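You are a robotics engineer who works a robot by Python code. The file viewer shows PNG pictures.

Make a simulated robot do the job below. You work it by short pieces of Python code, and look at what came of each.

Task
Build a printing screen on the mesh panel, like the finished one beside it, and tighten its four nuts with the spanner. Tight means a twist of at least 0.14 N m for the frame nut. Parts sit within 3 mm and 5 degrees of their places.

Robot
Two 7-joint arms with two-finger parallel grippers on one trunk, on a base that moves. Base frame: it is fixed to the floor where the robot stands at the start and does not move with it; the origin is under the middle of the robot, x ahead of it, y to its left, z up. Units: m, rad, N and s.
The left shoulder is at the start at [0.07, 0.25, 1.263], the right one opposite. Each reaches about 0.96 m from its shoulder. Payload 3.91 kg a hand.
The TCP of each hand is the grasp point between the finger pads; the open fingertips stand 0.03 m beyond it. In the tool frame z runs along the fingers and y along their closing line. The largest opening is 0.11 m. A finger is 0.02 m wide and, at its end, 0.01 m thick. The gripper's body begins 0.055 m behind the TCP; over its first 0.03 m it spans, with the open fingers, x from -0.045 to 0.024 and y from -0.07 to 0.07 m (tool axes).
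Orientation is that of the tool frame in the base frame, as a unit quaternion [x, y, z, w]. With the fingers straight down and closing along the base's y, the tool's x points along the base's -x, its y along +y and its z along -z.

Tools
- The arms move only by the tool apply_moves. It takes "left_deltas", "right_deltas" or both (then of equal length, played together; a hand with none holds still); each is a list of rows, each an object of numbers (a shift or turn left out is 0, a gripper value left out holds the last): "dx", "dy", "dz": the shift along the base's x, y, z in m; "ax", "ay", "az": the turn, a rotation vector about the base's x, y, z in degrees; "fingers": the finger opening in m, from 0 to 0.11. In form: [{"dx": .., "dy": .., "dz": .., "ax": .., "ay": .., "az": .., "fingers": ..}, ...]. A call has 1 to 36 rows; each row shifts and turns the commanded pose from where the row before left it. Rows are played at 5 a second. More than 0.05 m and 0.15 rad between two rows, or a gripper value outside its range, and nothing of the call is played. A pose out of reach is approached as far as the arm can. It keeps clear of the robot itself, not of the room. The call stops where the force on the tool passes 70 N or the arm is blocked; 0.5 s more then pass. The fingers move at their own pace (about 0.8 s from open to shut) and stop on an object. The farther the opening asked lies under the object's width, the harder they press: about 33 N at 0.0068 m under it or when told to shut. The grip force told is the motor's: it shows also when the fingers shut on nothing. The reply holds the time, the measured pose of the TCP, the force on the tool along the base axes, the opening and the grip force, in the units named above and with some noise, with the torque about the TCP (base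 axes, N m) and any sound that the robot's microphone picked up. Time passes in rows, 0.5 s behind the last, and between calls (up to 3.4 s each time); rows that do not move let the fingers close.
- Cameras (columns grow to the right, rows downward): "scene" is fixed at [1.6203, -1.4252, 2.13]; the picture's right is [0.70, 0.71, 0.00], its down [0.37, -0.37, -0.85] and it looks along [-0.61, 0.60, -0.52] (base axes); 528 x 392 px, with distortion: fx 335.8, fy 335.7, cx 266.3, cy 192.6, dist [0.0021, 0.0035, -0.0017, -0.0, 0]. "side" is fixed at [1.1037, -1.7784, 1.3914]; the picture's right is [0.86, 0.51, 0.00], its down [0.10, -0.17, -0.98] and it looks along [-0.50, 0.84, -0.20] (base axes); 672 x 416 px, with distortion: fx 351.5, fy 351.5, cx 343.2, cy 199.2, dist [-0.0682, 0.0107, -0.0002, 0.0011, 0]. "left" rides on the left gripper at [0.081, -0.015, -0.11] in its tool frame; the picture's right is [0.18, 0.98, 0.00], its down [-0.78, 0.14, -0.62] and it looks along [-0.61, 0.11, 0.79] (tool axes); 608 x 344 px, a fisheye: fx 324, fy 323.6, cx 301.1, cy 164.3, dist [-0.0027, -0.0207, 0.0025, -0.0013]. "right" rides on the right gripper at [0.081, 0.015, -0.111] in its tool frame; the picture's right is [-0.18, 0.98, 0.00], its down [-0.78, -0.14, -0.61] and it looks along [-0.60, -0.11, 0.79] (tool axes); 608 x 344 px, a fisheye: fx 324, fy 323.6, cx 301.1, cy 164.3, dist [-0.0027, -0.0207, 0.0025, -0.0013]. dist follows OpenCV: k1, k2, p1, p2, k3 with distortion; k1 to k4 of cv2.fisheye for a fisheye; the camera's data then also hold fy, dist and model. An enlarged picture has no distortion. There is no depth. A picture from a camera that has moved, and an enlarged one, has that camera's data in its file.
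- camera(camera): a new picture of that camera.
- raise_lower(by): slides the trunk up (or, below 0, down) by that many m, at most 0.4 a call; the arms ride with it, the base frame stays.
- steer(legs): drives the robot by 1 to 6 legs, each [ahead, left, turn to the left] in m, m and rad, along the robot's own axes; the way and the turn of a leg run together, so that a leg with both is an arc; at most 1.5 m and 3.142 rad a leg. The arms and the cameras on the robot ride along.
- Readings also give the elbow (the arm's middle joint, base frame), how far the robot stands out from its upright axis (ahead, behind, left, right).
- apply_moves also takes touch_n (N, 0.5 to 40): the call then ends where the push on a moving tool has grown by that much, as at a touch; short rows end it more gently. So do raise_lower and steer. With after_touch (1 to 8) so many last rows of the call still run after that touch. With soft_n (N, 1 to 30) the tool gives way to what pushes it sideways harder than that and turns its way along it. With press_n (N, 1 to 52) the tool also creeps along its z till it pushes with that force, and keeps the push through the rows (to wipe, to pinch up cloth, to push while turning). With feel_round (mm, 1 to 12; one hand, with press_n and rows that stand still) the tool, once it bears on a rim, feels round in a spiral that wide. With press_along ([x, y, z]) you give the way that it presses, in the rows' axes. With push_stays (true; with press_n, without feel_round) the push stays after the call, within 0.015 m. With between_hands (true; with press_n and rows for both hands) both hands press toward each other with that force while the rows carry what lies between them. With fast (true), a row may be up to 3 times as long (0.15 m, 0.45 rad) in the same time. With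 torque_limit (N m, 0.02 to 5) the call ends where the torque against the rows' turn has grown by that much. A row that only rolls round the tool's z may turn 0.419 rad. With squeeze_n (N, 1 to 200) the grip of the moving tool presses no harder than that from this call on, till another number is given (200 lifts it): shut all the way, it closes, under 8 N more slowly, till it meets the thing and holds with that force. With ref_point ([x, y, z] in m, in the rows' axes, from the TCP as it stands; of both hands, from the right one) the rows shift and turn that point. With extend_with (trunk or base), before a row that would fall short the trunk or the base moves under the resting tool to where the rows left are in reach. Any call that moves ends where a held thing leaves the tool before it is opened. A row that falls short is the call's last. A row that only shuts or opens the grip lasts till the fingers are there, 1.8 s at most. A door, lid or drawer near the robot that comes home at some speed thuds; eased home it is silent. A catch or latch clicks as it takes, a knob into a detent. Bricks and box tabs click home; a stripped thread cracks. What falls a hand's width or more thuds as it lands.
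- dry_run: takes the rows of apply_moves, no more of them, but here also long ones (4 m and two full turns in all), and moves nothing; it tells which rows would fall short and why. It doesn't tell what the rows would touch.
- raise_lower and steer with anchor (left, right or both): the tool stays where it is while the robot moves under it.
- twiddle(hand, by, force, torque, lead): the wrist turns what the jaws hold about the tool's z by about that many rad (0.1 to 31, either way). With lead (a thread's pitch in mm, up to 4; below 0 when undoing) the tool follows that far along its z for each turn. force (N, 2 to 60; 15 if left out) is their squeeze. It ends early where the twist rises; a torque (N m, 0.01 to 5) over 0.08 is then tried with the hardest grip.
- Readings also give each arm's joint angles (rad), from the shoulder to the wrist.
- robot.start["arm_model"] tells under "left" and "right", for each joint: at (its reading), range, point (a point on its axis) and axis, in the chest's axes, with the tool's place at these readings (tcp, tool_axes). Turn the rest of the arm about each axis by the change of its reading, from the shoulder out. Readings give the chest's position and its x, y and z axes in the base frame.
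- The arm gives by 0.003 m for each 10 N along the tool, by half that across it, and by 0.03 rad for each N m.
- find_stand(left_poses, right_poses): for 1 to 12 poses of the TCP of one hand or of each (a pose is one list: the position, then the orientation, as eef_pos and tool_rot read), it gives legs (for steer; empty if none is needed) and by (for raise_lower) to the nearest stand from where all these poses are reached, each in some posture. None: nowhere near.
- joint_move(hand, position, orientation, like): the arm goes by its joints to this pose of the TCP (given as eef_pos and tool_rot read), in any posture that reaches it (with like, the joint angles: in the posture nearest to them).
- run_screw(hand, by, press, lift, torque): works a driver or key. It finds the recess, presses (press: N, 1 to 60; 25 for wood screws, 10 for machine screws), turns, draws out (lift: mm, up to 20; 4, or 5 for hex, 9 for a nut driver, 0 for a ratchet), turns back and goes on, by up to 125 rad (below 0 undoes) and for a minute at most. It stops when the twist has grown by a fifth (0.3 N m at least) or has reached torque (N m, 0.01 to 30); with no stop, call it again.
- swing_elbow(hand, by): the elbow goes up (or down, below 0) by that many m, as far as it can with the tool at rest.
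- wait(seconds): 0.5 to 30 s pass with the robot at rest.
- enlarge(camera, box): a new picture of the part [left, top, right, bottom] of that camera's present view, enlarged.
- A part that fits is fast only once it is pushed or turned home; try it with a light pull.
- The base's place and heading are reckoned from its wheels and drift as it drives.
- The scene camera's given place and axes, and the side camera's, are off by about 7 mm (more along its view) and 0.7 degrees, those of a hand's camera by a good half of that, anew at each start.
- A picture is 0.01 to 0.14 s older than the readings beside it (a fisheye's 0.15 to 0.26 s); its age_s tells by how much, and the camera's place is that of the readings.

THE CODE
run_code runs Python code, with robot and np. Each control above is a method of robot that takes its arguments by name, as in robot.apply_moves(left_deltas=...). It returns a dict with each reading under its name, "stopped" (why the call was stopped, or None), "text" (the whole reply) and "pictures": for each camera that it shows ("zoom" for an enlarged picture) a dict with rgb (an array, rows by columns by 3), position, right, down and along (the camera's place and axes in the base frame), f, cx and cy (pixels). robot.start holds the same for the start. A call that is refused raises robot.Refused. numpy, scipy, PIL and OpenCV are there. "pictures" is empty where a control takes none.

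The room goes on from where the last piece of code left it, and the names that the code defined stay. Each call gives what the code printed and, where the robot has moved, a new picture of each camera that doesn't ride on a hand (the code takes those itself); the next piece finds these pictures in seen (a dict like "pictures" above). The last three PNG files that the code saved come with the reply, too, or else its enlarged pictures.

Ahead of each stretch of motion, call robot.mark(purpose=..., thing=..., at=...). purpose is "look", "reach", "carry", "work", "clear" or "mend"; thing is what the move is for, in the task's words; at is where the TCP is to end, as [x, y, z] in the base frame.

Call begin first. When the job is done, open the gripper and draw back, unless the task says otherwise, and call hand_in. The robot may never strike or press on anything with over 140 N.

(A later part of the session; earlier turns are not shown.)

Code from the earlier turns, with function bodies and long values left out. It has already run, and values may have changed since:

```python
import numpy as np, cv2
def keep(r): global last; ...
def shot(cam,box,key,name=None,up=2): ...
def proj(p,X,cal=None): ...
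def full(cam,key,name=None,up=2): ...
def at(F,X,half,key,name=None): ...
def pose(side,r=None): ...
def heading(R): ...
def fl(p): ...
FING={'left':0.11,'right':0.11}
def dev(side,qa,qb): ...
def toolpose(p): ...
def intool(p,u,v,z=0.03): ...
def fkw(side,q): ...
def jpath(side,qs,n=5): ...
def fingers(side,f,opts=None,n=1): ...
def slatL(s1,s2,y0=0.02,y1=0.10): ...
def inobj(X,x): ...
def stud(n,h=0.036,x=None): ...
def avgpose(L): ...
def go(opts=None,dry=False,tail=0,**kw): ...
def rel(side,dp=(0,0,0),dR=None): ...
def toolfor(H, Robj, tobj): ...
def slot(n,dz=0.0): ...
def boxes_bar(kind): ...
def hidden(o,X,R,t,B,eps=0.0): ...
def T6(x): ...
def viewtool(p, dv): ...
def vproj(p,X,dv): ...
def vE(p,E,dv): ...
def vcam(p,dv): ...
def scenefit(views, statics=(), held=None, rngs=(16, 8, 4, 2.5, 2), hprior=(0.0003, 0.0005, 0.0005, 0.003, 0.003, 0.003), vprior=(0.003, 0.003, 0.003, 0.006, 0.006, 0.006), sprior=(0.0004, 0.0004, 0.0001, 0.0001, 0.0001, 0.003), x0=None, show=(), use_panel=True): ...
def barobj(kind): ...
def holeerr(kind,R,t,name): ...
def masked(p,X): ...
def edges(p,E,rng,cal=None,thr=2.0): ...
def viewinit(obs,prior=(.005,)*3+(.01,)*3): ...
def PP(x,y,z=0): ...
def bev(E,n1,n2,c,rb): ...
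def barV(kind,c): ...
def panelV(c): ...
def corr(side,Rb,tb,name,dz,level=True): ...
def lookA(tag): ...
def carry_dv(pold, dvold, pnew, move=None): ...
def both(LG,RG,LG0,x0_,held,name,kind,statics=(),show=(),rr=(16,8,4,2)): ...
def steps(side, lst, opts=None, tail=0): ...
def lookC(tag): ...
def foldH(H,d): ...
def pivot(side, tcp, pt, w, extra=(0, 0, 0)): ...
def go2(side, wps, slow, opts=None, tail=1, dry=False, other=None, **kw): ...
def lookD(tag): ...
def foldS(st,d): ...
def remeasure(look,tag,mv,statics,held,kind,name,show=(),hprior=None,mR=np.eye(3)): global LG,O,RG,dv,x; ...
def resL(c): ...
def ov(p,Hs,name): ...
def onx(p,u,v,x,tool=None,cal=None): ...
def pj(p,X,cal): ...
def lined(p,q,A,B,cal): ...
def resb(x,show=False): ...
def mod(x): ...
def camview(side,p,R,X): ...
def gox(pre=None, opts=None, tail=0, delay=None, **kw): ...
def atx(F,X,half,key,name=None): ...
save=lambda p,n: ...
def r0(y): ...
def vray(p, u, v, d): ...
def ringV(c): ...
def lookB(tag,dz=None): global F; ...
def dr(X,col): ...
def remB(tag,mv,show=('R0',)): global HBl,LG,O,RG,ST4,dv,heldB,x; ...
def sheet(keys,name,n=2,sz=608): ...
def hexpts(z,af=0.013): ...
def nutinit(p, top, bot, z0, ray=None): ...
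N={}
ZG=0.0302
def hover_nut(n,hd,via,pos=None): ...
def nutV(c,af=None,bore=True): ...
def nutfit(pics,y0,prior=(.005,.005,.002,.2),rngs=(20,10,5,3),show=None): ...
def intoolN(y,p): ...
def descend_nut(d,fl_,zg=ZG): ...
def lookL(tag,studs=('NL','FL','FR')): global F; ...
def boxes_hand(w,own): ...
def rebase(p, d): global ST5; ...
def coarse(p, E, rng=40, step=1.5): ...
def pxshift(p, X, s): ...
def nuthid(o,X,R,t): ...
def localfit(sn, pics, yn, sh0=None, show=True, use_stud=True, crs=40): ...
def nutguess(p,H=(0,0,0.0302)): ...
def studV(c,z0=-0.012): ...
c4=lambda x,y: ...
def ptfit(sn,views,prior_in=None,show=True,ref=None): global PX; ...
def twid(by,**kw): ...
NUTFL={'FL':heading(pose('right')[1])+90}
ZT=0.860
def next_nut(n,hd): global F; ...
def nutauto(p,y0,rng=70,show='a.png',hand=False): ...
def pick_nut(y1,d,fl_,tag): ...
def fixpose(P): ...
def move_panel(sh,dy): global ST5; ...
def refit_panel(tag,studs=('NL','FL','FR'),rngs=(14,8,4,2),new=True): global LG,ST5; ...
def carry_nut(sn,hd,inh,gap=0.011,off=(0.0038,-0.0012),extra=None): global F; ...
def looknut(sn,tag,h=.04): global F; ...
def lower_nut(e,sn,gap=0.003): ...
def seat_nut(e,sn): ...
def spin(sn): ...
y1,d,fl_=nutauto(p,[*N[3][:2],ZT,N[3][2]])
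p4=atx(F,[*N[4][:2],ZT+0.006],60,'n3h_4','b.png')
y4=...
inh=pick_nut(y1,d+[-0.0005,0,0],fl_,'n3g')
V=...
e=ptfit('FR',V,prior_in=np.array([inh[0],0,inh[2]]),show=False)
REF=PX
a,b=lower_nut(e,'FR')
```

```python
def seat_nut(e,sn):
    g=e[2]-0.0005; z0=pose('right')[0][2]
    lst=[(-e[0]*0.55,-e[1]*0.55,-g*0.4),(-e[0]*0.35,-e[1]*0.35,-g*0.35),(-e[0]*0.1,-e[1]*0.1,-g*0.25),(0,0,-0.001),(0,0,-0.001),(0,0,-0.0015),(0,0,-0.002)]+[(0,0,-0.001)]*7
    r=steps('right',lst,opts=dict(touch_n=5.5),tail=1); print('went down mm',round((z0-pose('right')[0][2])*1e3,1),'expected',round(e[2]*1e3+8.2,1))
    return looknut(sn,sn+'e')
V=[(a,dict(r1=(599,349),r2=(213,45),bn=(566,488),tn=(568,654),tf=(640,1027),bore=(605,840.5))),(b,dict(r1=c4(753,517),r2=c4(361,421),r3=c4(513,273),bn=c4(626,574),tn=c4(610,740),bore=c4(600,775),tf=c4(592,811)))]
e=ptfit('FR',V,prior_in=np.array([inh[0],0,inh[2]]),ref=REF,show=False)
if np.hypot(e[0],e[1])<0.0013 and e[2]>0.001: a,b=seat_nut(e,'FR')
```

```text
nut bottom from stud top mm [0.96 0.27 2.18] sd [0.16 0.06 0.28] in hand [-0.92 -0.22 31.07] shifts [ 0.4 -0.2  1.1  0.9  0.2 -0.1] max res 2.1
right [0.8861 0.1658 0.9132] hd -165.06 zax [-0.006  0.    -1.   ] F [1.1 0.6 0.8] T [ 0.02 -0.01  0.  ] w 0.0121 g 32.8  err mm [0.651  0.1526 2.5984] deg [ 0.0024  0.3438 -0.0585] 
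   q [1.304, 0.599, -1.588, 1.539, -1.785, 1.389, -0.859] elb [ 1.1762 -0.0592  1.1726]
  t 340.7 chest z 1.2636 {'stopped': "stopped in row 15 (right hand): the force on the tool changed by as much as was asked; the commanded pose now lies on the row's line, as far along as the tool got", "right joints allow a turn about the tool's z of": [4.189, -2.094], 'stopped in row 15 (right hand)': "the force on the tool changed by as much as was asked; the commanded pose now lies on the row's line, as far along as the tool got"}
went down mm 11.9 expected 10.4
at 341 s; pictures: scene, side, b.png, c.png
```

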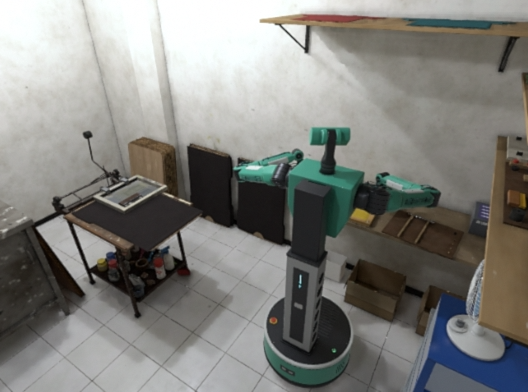

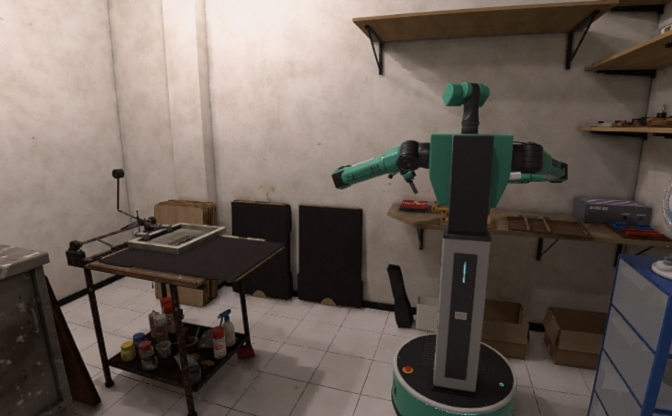

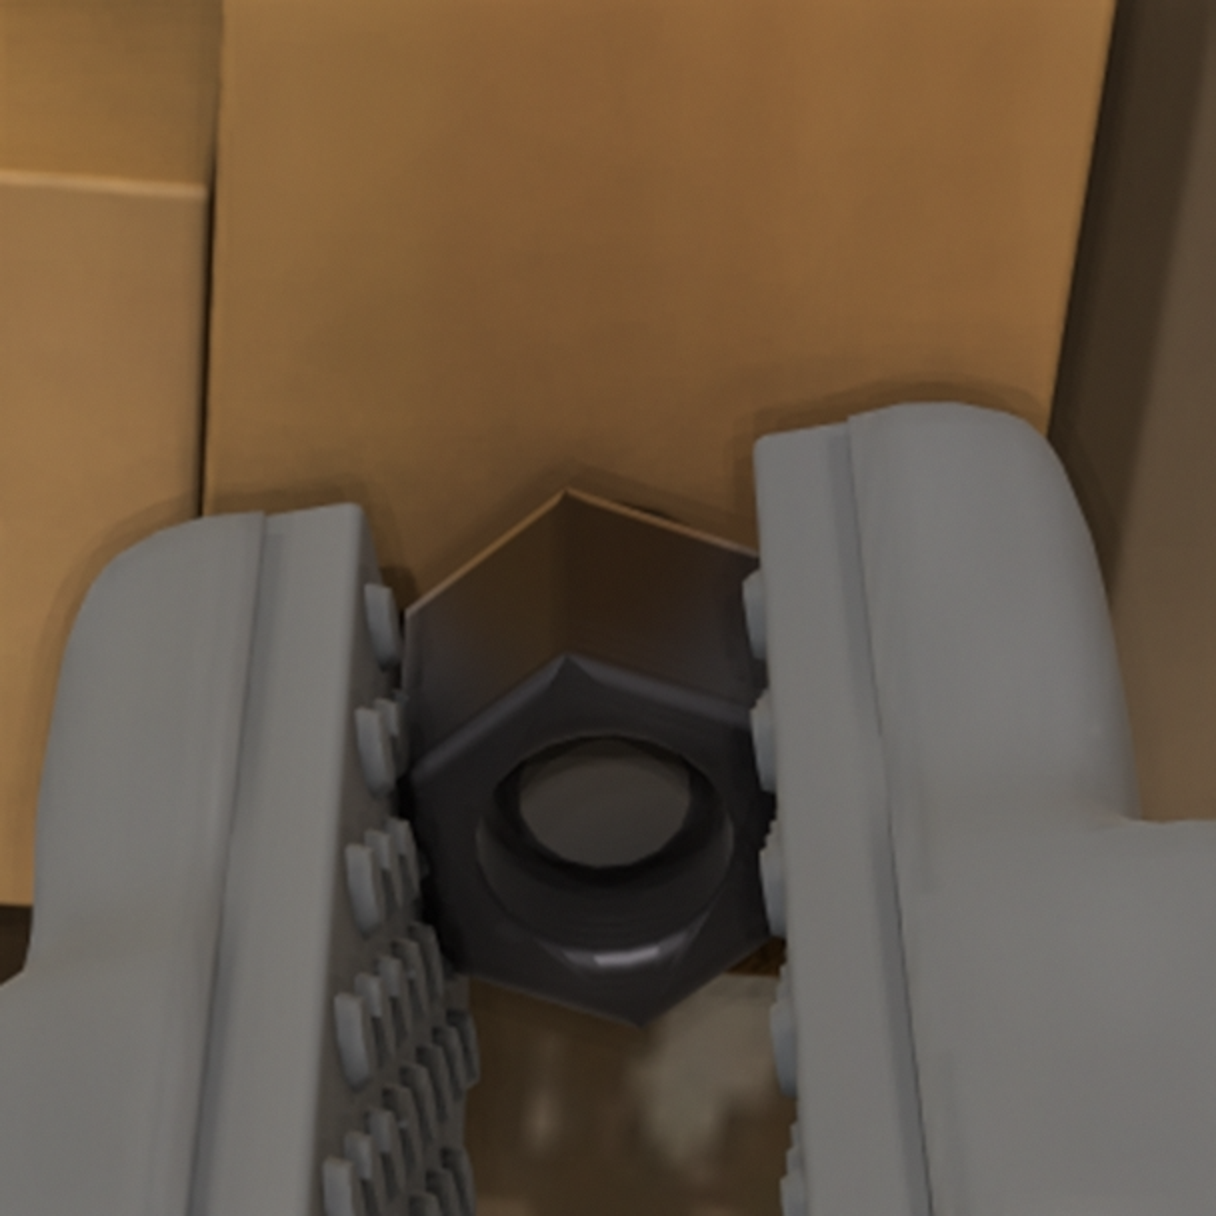

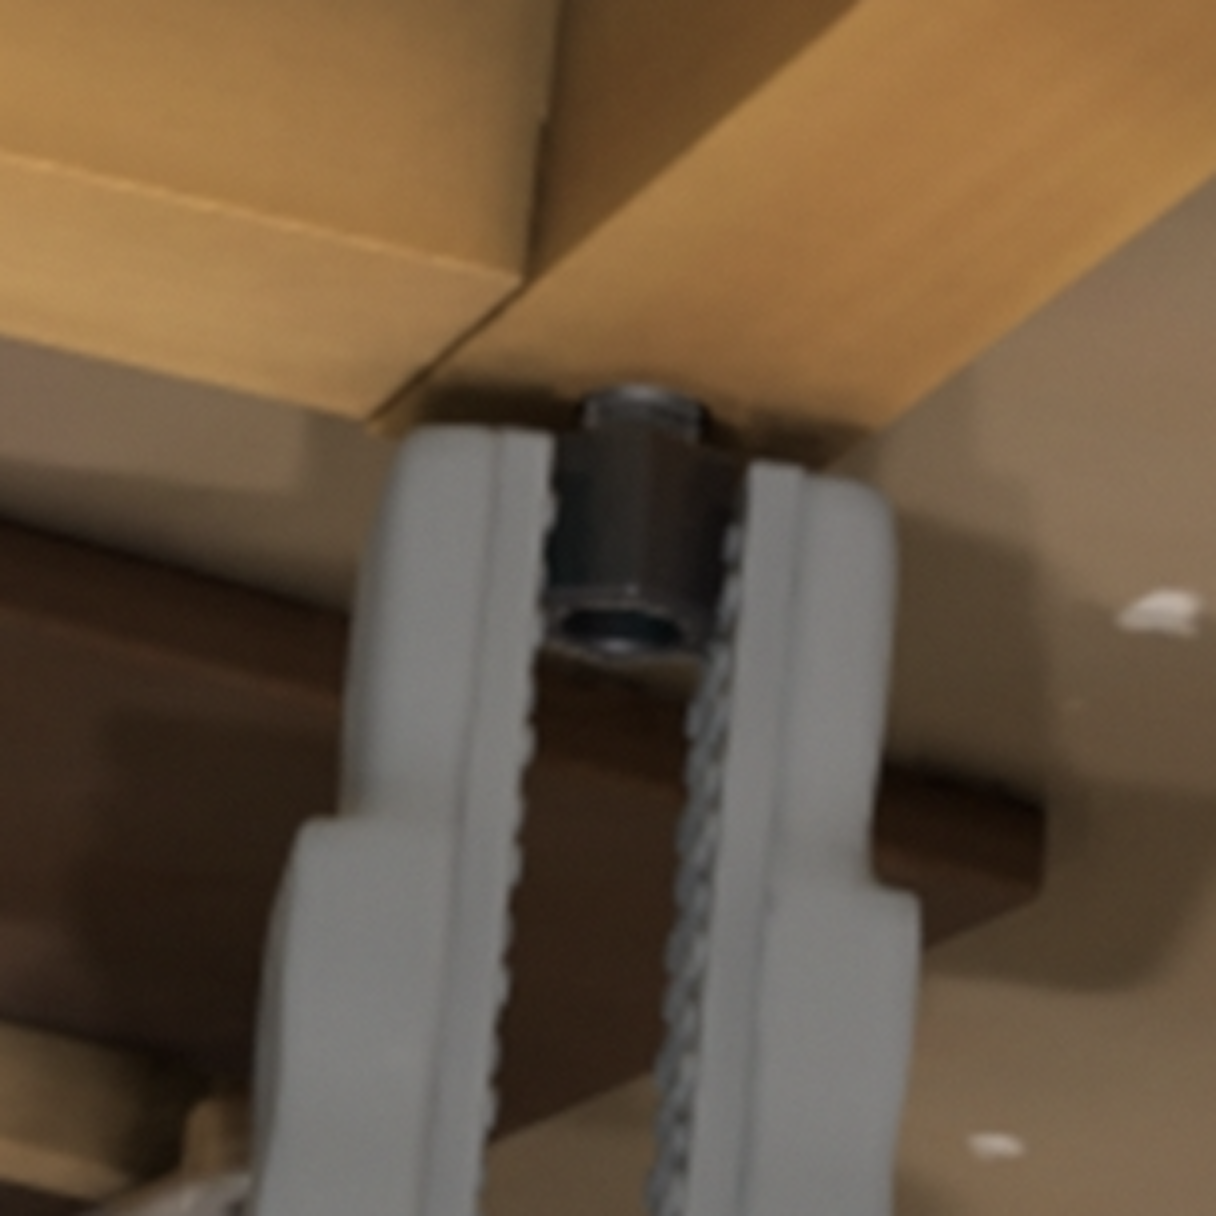

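```python
def spin(sn):
    robot.mark(purpose='work',thing='nut, spun down its stud',at=fl(pose('right')[0]-[0,0,0.0048]))
    r=twid(28,force=12,torque=0.05,lead=1.25); tot=r['fingers rolled']
    if r['stopped'] is None and tot<26: r=twid(27-tot,force=12,torque=0.05,lead=1.25); tot+=r['fingers rolled']
    NUTFL[sn]=heading(pose('right')[1])+90; print('rolled',tot)
    return looknut(sn,sn+'t')
a,b=spin('FR')
```

```text
right [0.885  0.1651 0.9103] hd -26.12 zax [-0.0025  0.0159 -0.9999] F [ 0.  -0.3 -0.5] T [ 0.01 -0.01 -0.01] w 0.0207 g 0.1  
   q [0.929, 0.522, -1.033, 1.552, -2.138, 1.7, 2.873] elb [ 1.1558 -0.0984  1.0607]
  t 404.8 chest z 1.2633 {'stopped': None, 'left_mean force': [-0.29, 0.19, 0.12], 'right_mean force': [0.32, 0.04, -0.01], 'fingers rolled': 22.689, 'strokes': 8}
right [0.8862 0.1656 0.9105] hd 70.39 zax [ 0.0025  0.0126 -0.9999] F [-0.  -0.4 -0.5] T [0.   0.   0.04] w 0.0216 g 0.1  
   q [1.072, 0.572, -1.251, 1.546, -1.998, 1.583, 1.257] elb [ 1.1698 -0.0796  1.1066]
  t 424.4 chest z 1.2633 {'stopped': 'the twist at the wrist rose to the torque asked for', 'left_mean force': [-0.02, 0.0, 0.0], 'right_mean force': [0.21, -0.05, -0.24], 'fingers rolled': 1.449, 'strokes': 3}
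rolled 24.138
at 424 s; pictures: scene, side, b.png, c.png
```

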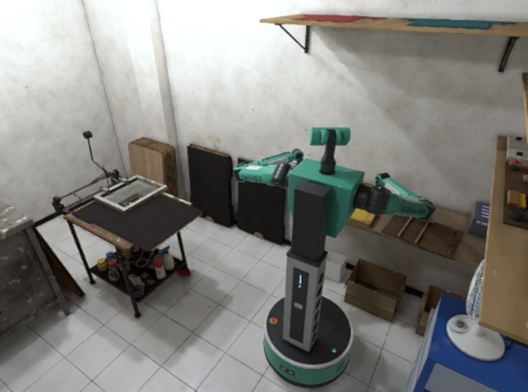

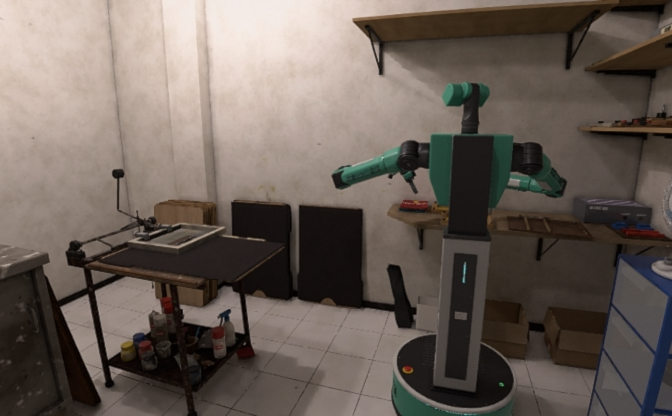

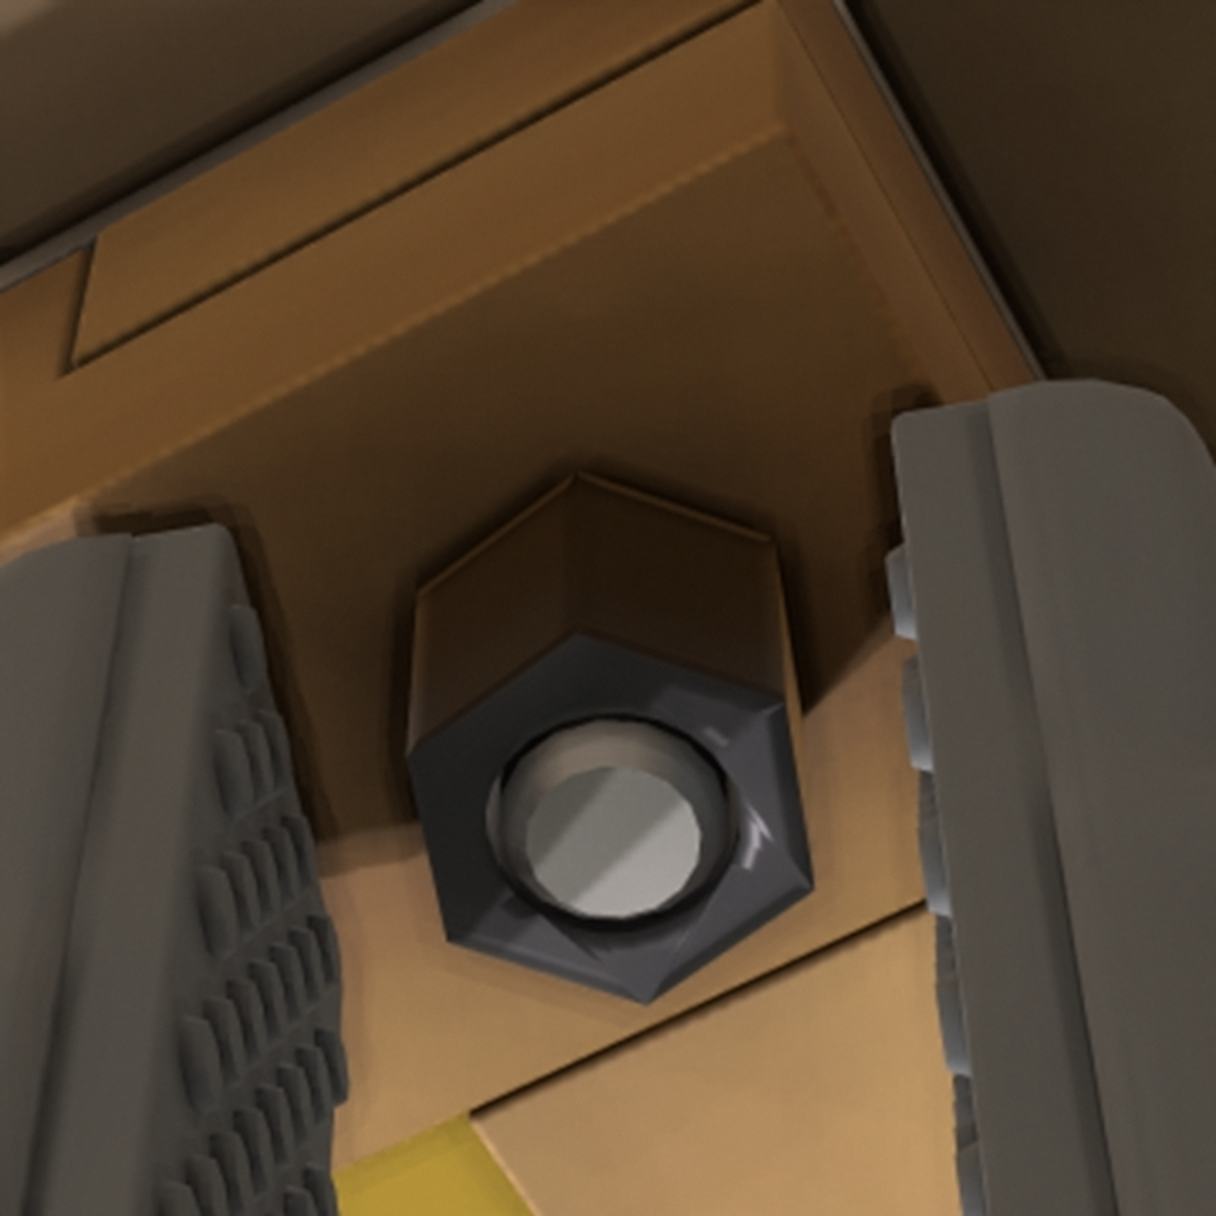

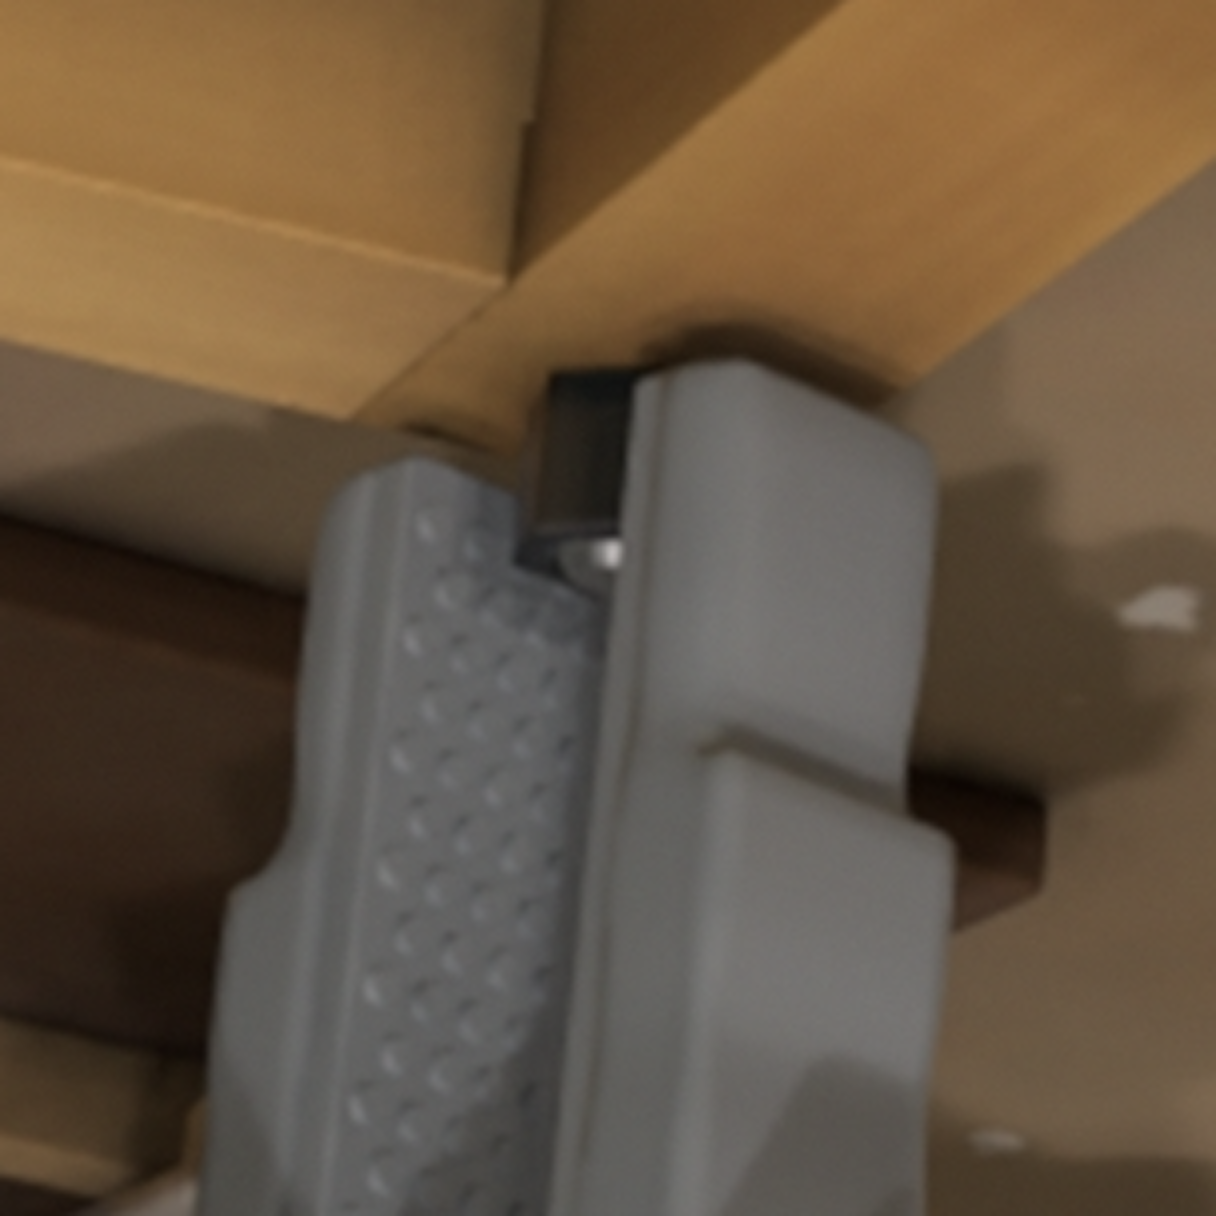

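```python
import inspect
print(N, NUTFL)
print(pose('right'),pose('left'))
```

```text
{1: array([ 1.3552, -0.0524, -2.2036,  0.0131,  0.0117]), 2: array([ 1.36  , -0.0075,  0.9285]), 3: array([1.3655, 0.0376, 0.9285]), 4: array([ 1.3659,  0.1543, -2.4598])} {'FL': np.float64(200.70971338603457), 'NL': np.float64(238.45795265323184), 'FR': np.float64(160.38912870620754)}
(array([0.8862, 0.1656, 0.9105]), array([[ 0.3356,  0.942 ,  0.0025],
       [ 0.9419, -0.3356,  0.0126],
       [ 0.0127, -0.0018, -0.9999]])) (array([0.4589, 0.0012, 1.0474]), array([[-0.8576, -0.2371,  0.4563],
       [-0.209 ,  0.9715,  0.112 ],
       [-0.4699,  0.0007, -0.8827]]))
at 424 s; pictures: none, as the robot has not moved
```

```python
p=next_nut(4,129.1); y1,d,fl_=nutauto(p,[*N[4][:2],ZT,N[4][2]]); print(y1,d,fl_)
refit_panel('N3')
```

```text
right [1.3668 0.1526 0.914 ] hd 128.67 zax [-0.0033  0.0022 -1.    ] F [0.7 0.  0.4] T [ 0.02 -0.01  0.01] w 0.0267 g 0.0  err mm [-0.6112 -0.2021 -0.2   ] deg [ 0.126   0.1915 -0.4286] 
   q [1.045, 1.103, -1.161, 1.042, -1.731, 1.396, -0.759] elb [ 1.3199 -0.2148  1.1711]
  t 429.1 chest z 1.2641 {'stopped': None, 'left_mean force': [0.31, -0.09, 0.04], 'right_mean force': [-0.05, -0.24, -0.05], "right joints allow a turn about the tool's z of": [3.665, -2.094]}
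fit [ 1.3627  0.1535  0.8598 -2.4606] n [76] med 0.205
nut bottom in tool mm [ 2.37 -3.11 53.15]  work offset [ -4.18  -0.05 -53.13] flats off deg 0.12
[ 1.3627  0.1535  0.8598 -2.4606] [-0.0042 -0.     -0.0531] 0.11824665408380497
left view mm/mrad [-1.18 -2.27  0.08  0.28 -0.54  5.96] n 627 med px 0.09 <1px 0.94
  obj d [0.05 0.43 0.   0.   0.   1.88] sd [0.2  0.14 0.1  0.1  0.1  1.07]
  obj d [0.14 0.06 0.02 0.   0.   0.99] sd [0.14 0.16 0.09 0.1  0.1  1.1 ]
  obj d [ 0.02  0.05  0.01  0.   -0.    0.12] sd [0.23 0.26 0.09 0.1  0.1  1.95]
  obj d [-0.23 -0.14 -0.06  0.    0.01 -2.26] sd [0.19 0.17 0.09 0.1  0.1  1.05]
panel [ 0.7614  0.0709  0.8526 -0.0062] [array([ 0.6358, -0.0233]), array([ 0.8858, -0.0249]), array([0.637 , 0.1667]), array([0.887 , 0.1651])]
at 429 s; pictures: scene, side, a.png, z1.png
```

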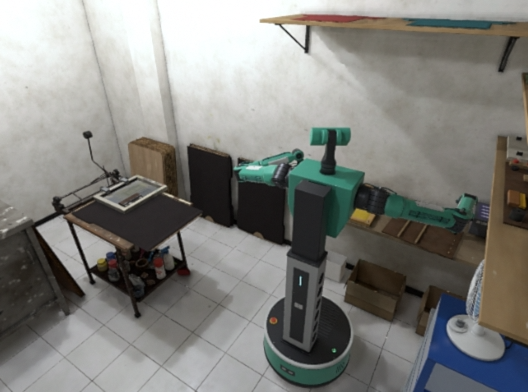

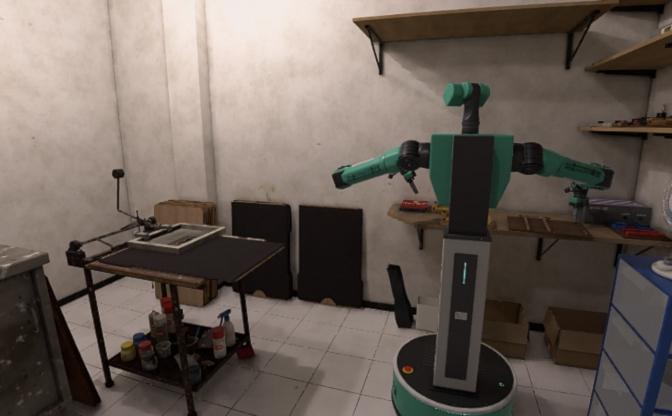

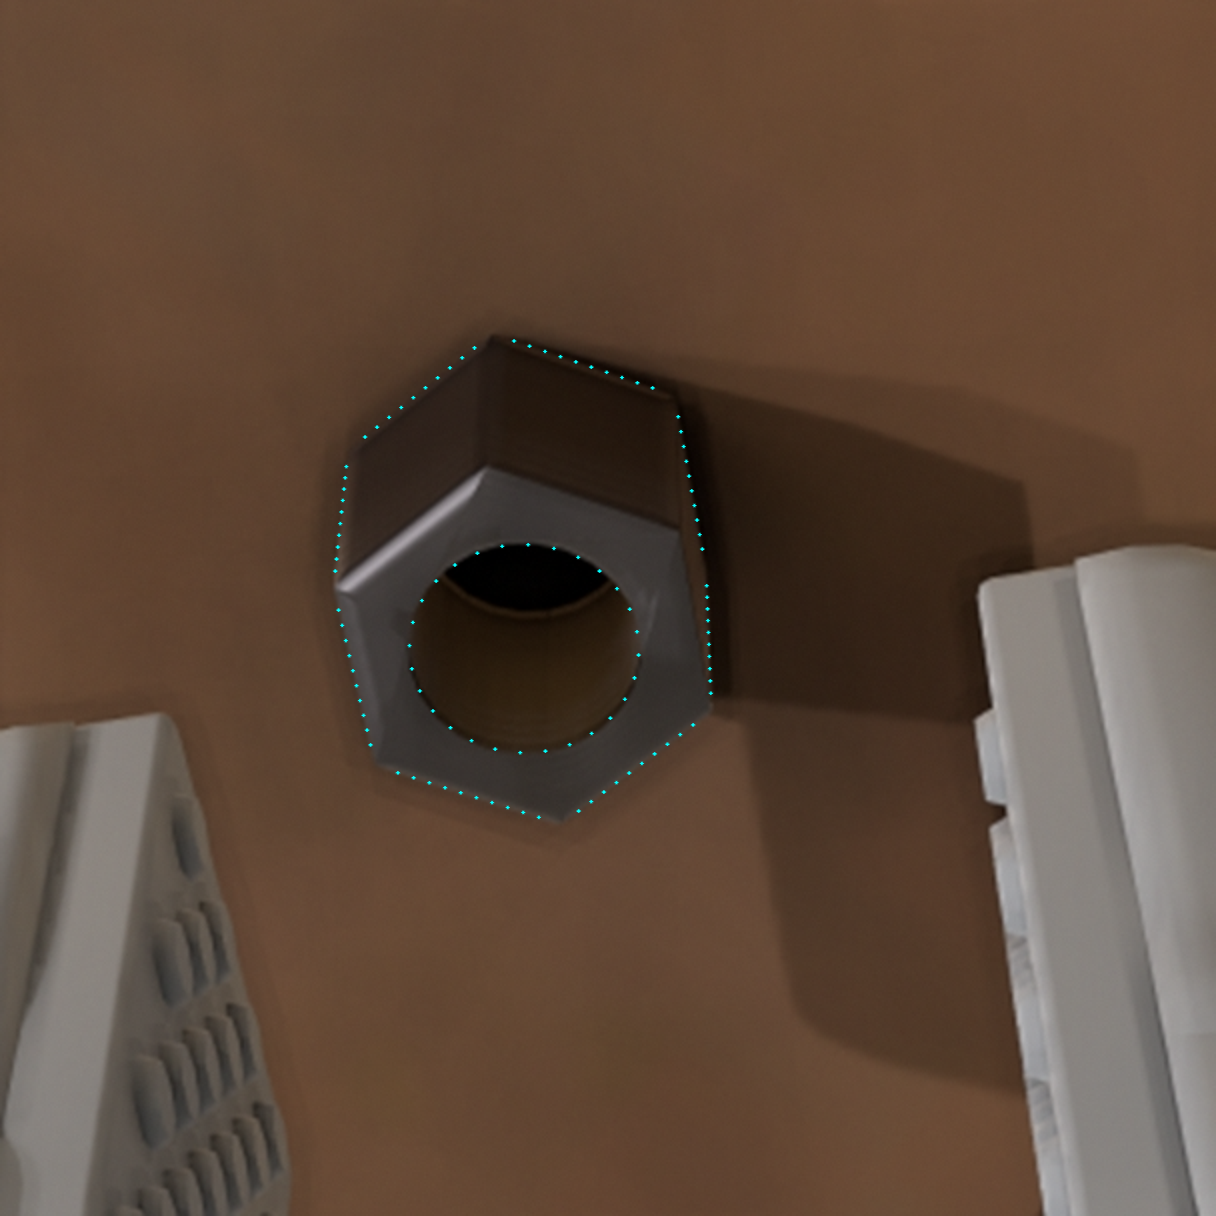

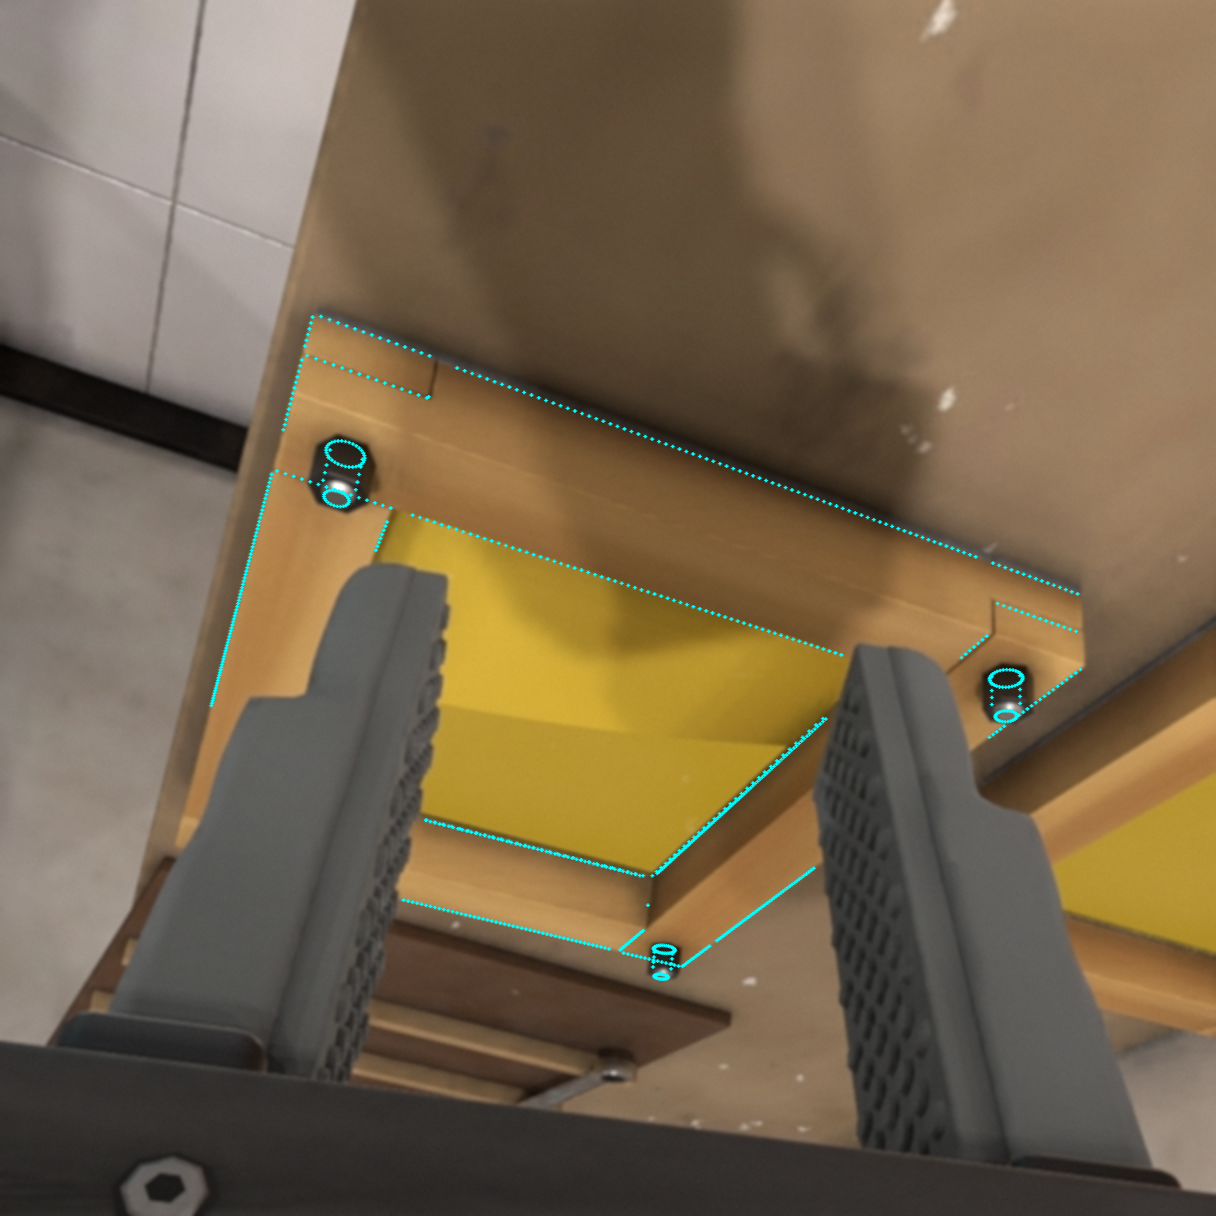

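```python
F=full('right','n4h2','b.png')
for X in ([1.085,0.21,0.874],[1.16,0.2,0.874],[1.238,0.19,0.874]): print(proj(F,np.array(X)))
s1=at(F,[1.238,0.19,0.874],40,'sp_a1'); s2=at(F,[1.085,0.21,0.874],40,'sp_a2')
inh=pick_nut(y1,d,fl_,'n4g'); print(inh)
```

```text
[-18.2179 -92.0254]
[ 25.0591 -80.8408]
[108.5971 -47.1629]
right [1.3634 0.1525 0.8924] hd 128.67 zax [-0.0033  0.0022 -1.    ] F [ 0.5  0.7 -1.3] T [-0.03 -0.02 -0.01] w 0.0267 g 0.0  err mm [ 0.2205 -0.2439  1.1285] deg [ 0.1258  0.1916 -0.5469] 
   q [1.018, 1.086, -1.166, 1.028, -1.733, 1.36, -0.756] elb [ 1.3121 -0.212   1.1658]
  t 430.8 chest z 1.2641 {'stopped': None, 'left_mean force': [0.07, 0.16, 0.14], 'right_mean force': [0.28, 0.06, -0.44], "right joints allow a turn about the tool's z of": [3.665, -2.094]}
fit [ 1.3633  0.1513  0.8612 -2.4643] n [99] med 0.162
nut bottom in tool mm [-1.38  1.69 31.67]  work offset [  1.99  -0.1  -31.69] flats off deg 0.01
NOT SHUT
[-0.0014  0.0017  0.0317]
at 431 s; pictures: scene, side, b.png, a.png
```

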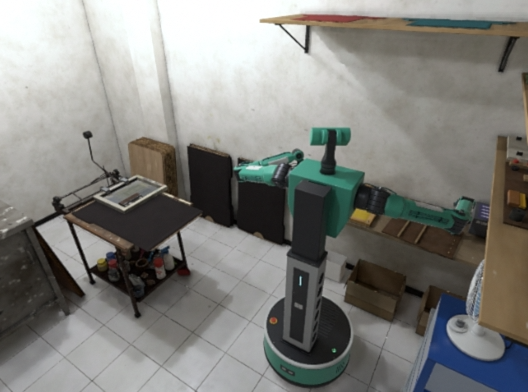

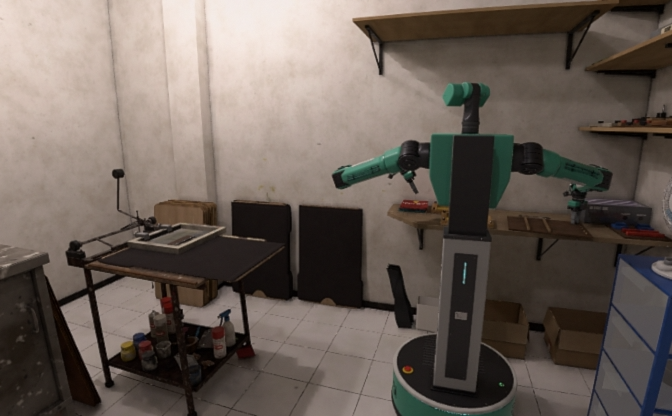

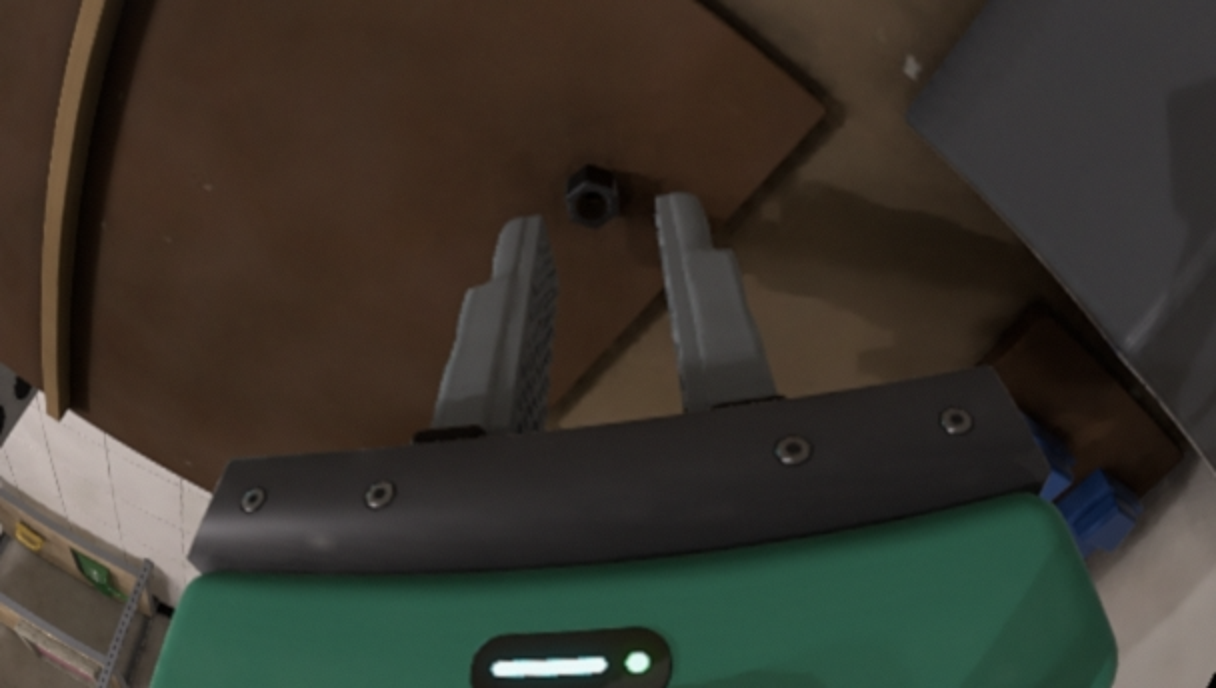

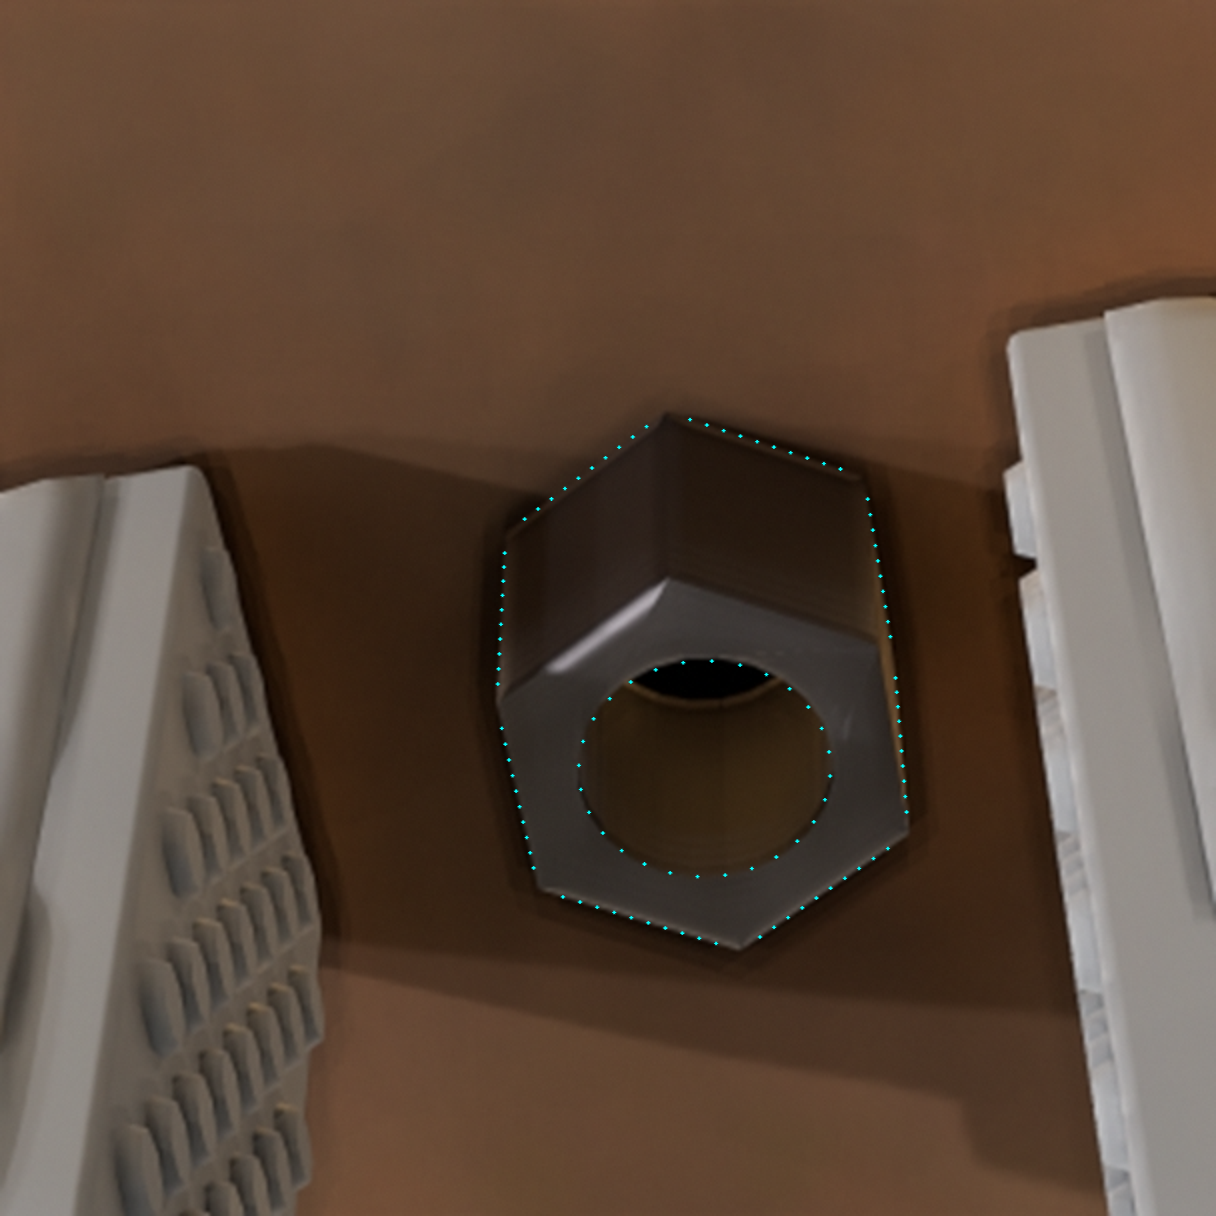

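```python
steps('right',[(0.0007,-0.0004,-0.0006),(0.0005,-0.0003,-0.0004)],opts=dict(touch_n=3),tail=1)
pg=shot('right',[270,88,330,148],'n4g2'); t_,R_=toolpose(pg)
yg,d,fl_=nutauto(pg,np.r_[t_+R_@[0,0,ZG],y1[3]],rng=50); inh=R_.T@d
if abs(inh[0])<0.0012 and abs(inh[1])<0.002 and abs(inh[2]-ZG)<0.0018: fingers('right',0.0,n=3)
else: print('NOT SHUT')
print(inh)
```

```text
right [1.3639 0.1512 0.8912] hd 128.67 zax [-0.0033  0.0022 -1.    ] F [-0.2  0.1 -0.3] T [ 0.01  0.03 -0.04] w 0.0267 g 0.0  err mm [-0.5092 -0.8202  0.9285] deg [ 0.1258  0.1916 -0.5469] 
   q [1.012, 1.087, -1.166, 1.028, -1.731, 1.356, -0.757] elb [ 1.3178 -0.2107  1.1656]
  t 431.6 chest z 1.2641 {'stopped': None, "right joints allow a turn about the tool's z of": [3.665, -2.094]}
fit [ 1.3638  0.152   0.8604 -2.465 ] n [97] med 0.143
nut bottom in tool mm [ 0.38  1.62 29.79]  work offset [  0.86   1.33 -29.79] flats off deg -0.01
right [1.3642 0.1509 0.8907] hd 129.03 zax [-0.0072 -0.     -1.    ] F [-0.1  0.4 -0.4] T [ 0.01  0.02 -0.01] w 0.0124 g 33.1  
   q [1.012, 1.087, -1.166, 1.026, -1.73, 1.356, -0.766] elb [ 1.3178 -0.2107  1.1656]
  t 432.6 chest z 1.2641 {'stopped': None, 'left_mean force': [0.11, 0.14, -0.06], 'right_mean force': [-0.11, -0.06, -0.09], "right joints allow a turn about the tool's z of": [3.665, -2.094]}
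[0.0004 0.0016 0.0298]
at 433 s; pictures: scene, side, a.png
```

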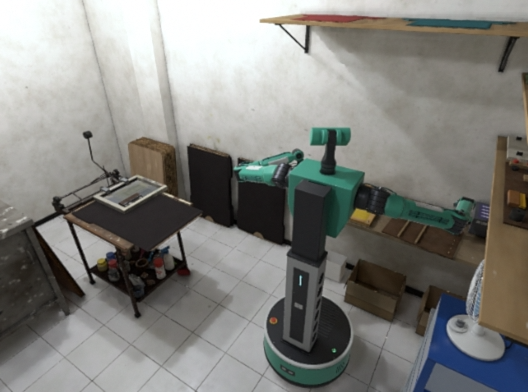

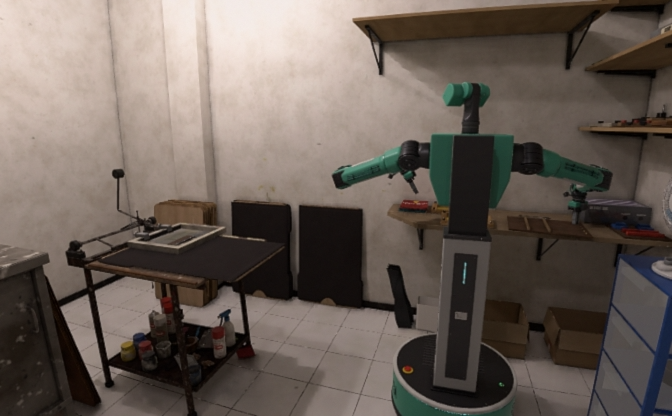

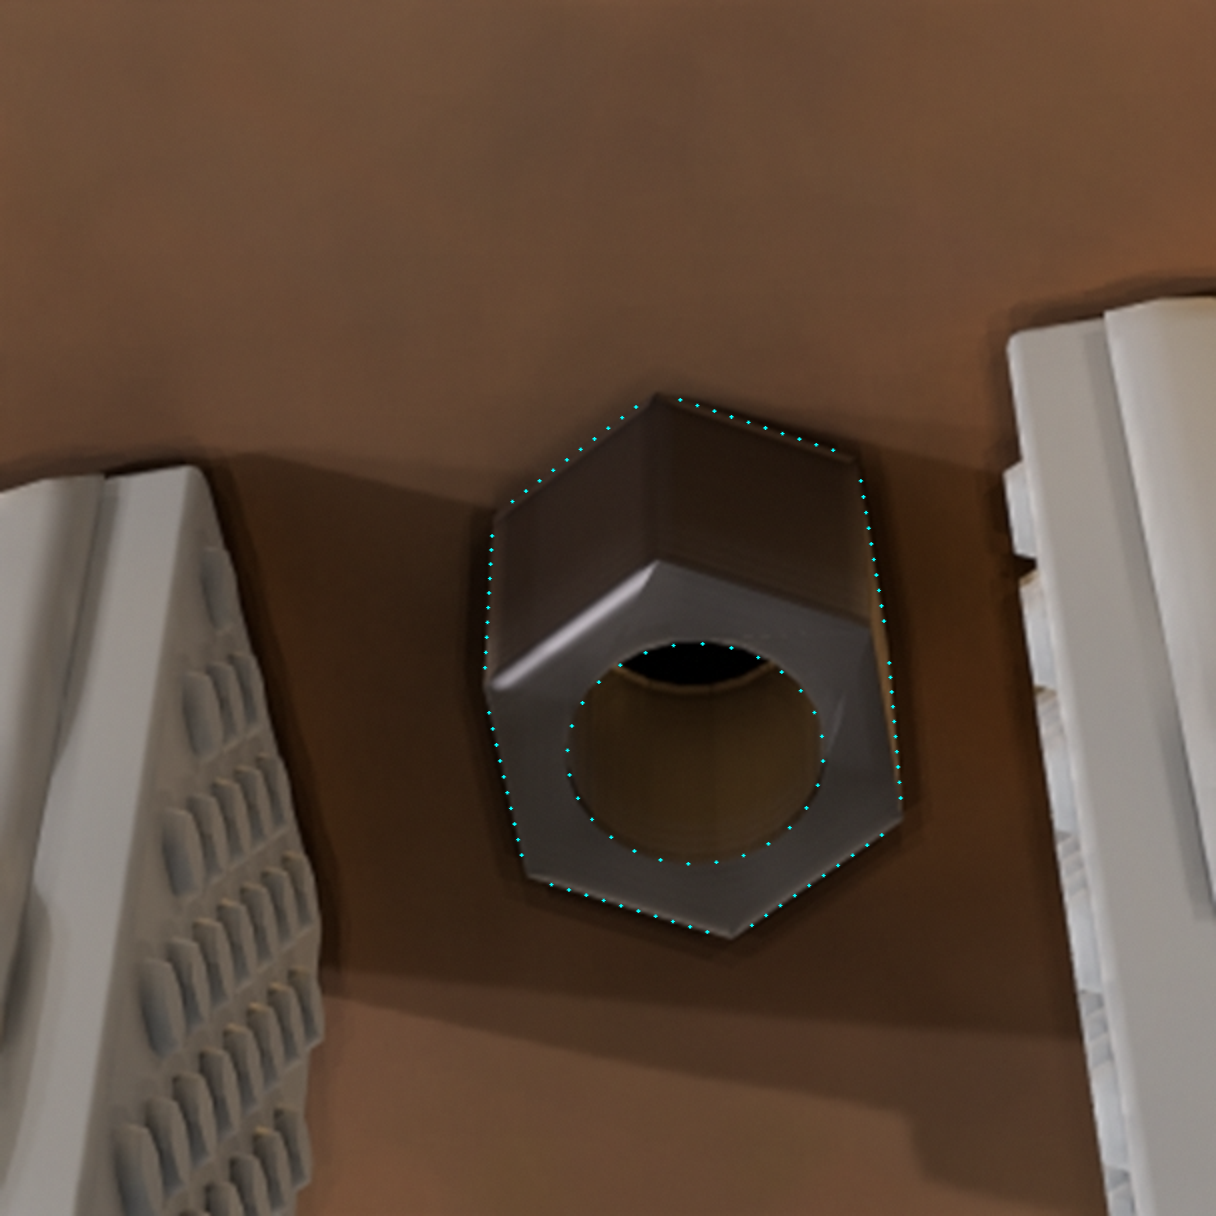

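```python
pg=shot('right',[270,88,330,148],'n4g3'); t_,R_=toolpose(pg)
a,b=carry_nut('NR',185,inh,gap=0.012,off=(0.0032,-0.0012),extra=[{'fingers':0.0}]); FING['left']=0.0
print(pose('left'),last['left_width'])
```

```text
right [ 0.89   -0.0253  0.9313] hd -175.29 zax [-0.0006 -0.006  -1.    ] F [ 0.2 -1.  -0.4] T [ 0.   -0.02  0.  ] w 0.0124 g 33.4  err mm [ 0.653   0.7418 -0.0671] deg [-0.3423  0.0324 -0.2928] 
   q [1.023, 0.808, -1.36, 2.166, -1.984, 1.614, -0.333] elb [ 1.2434 -0.1357  1.1155]
  t 438.0 chest z 1.261 {'stopped': None, 'left_mean force': [0.23, -0.03, -0.14], 'right_mean force': [-0.06, -0.05, -0.28], "left joints allow a turn about the tool's z of": [2.443, -3.491], "right joints allow a turn about the tool's z of": [3.491, -2.793]}
(array([0.4594, 0.0004, 1.0485]), array([[-0.8574, -0.2385,  0.4561],
       [-0.2113,  0.9711,  0.1105],
       [-0.4693, -0.0016, -0.883 ]])) 0.0
at 438 s; pictures: scene, side, b.png, c.png
```

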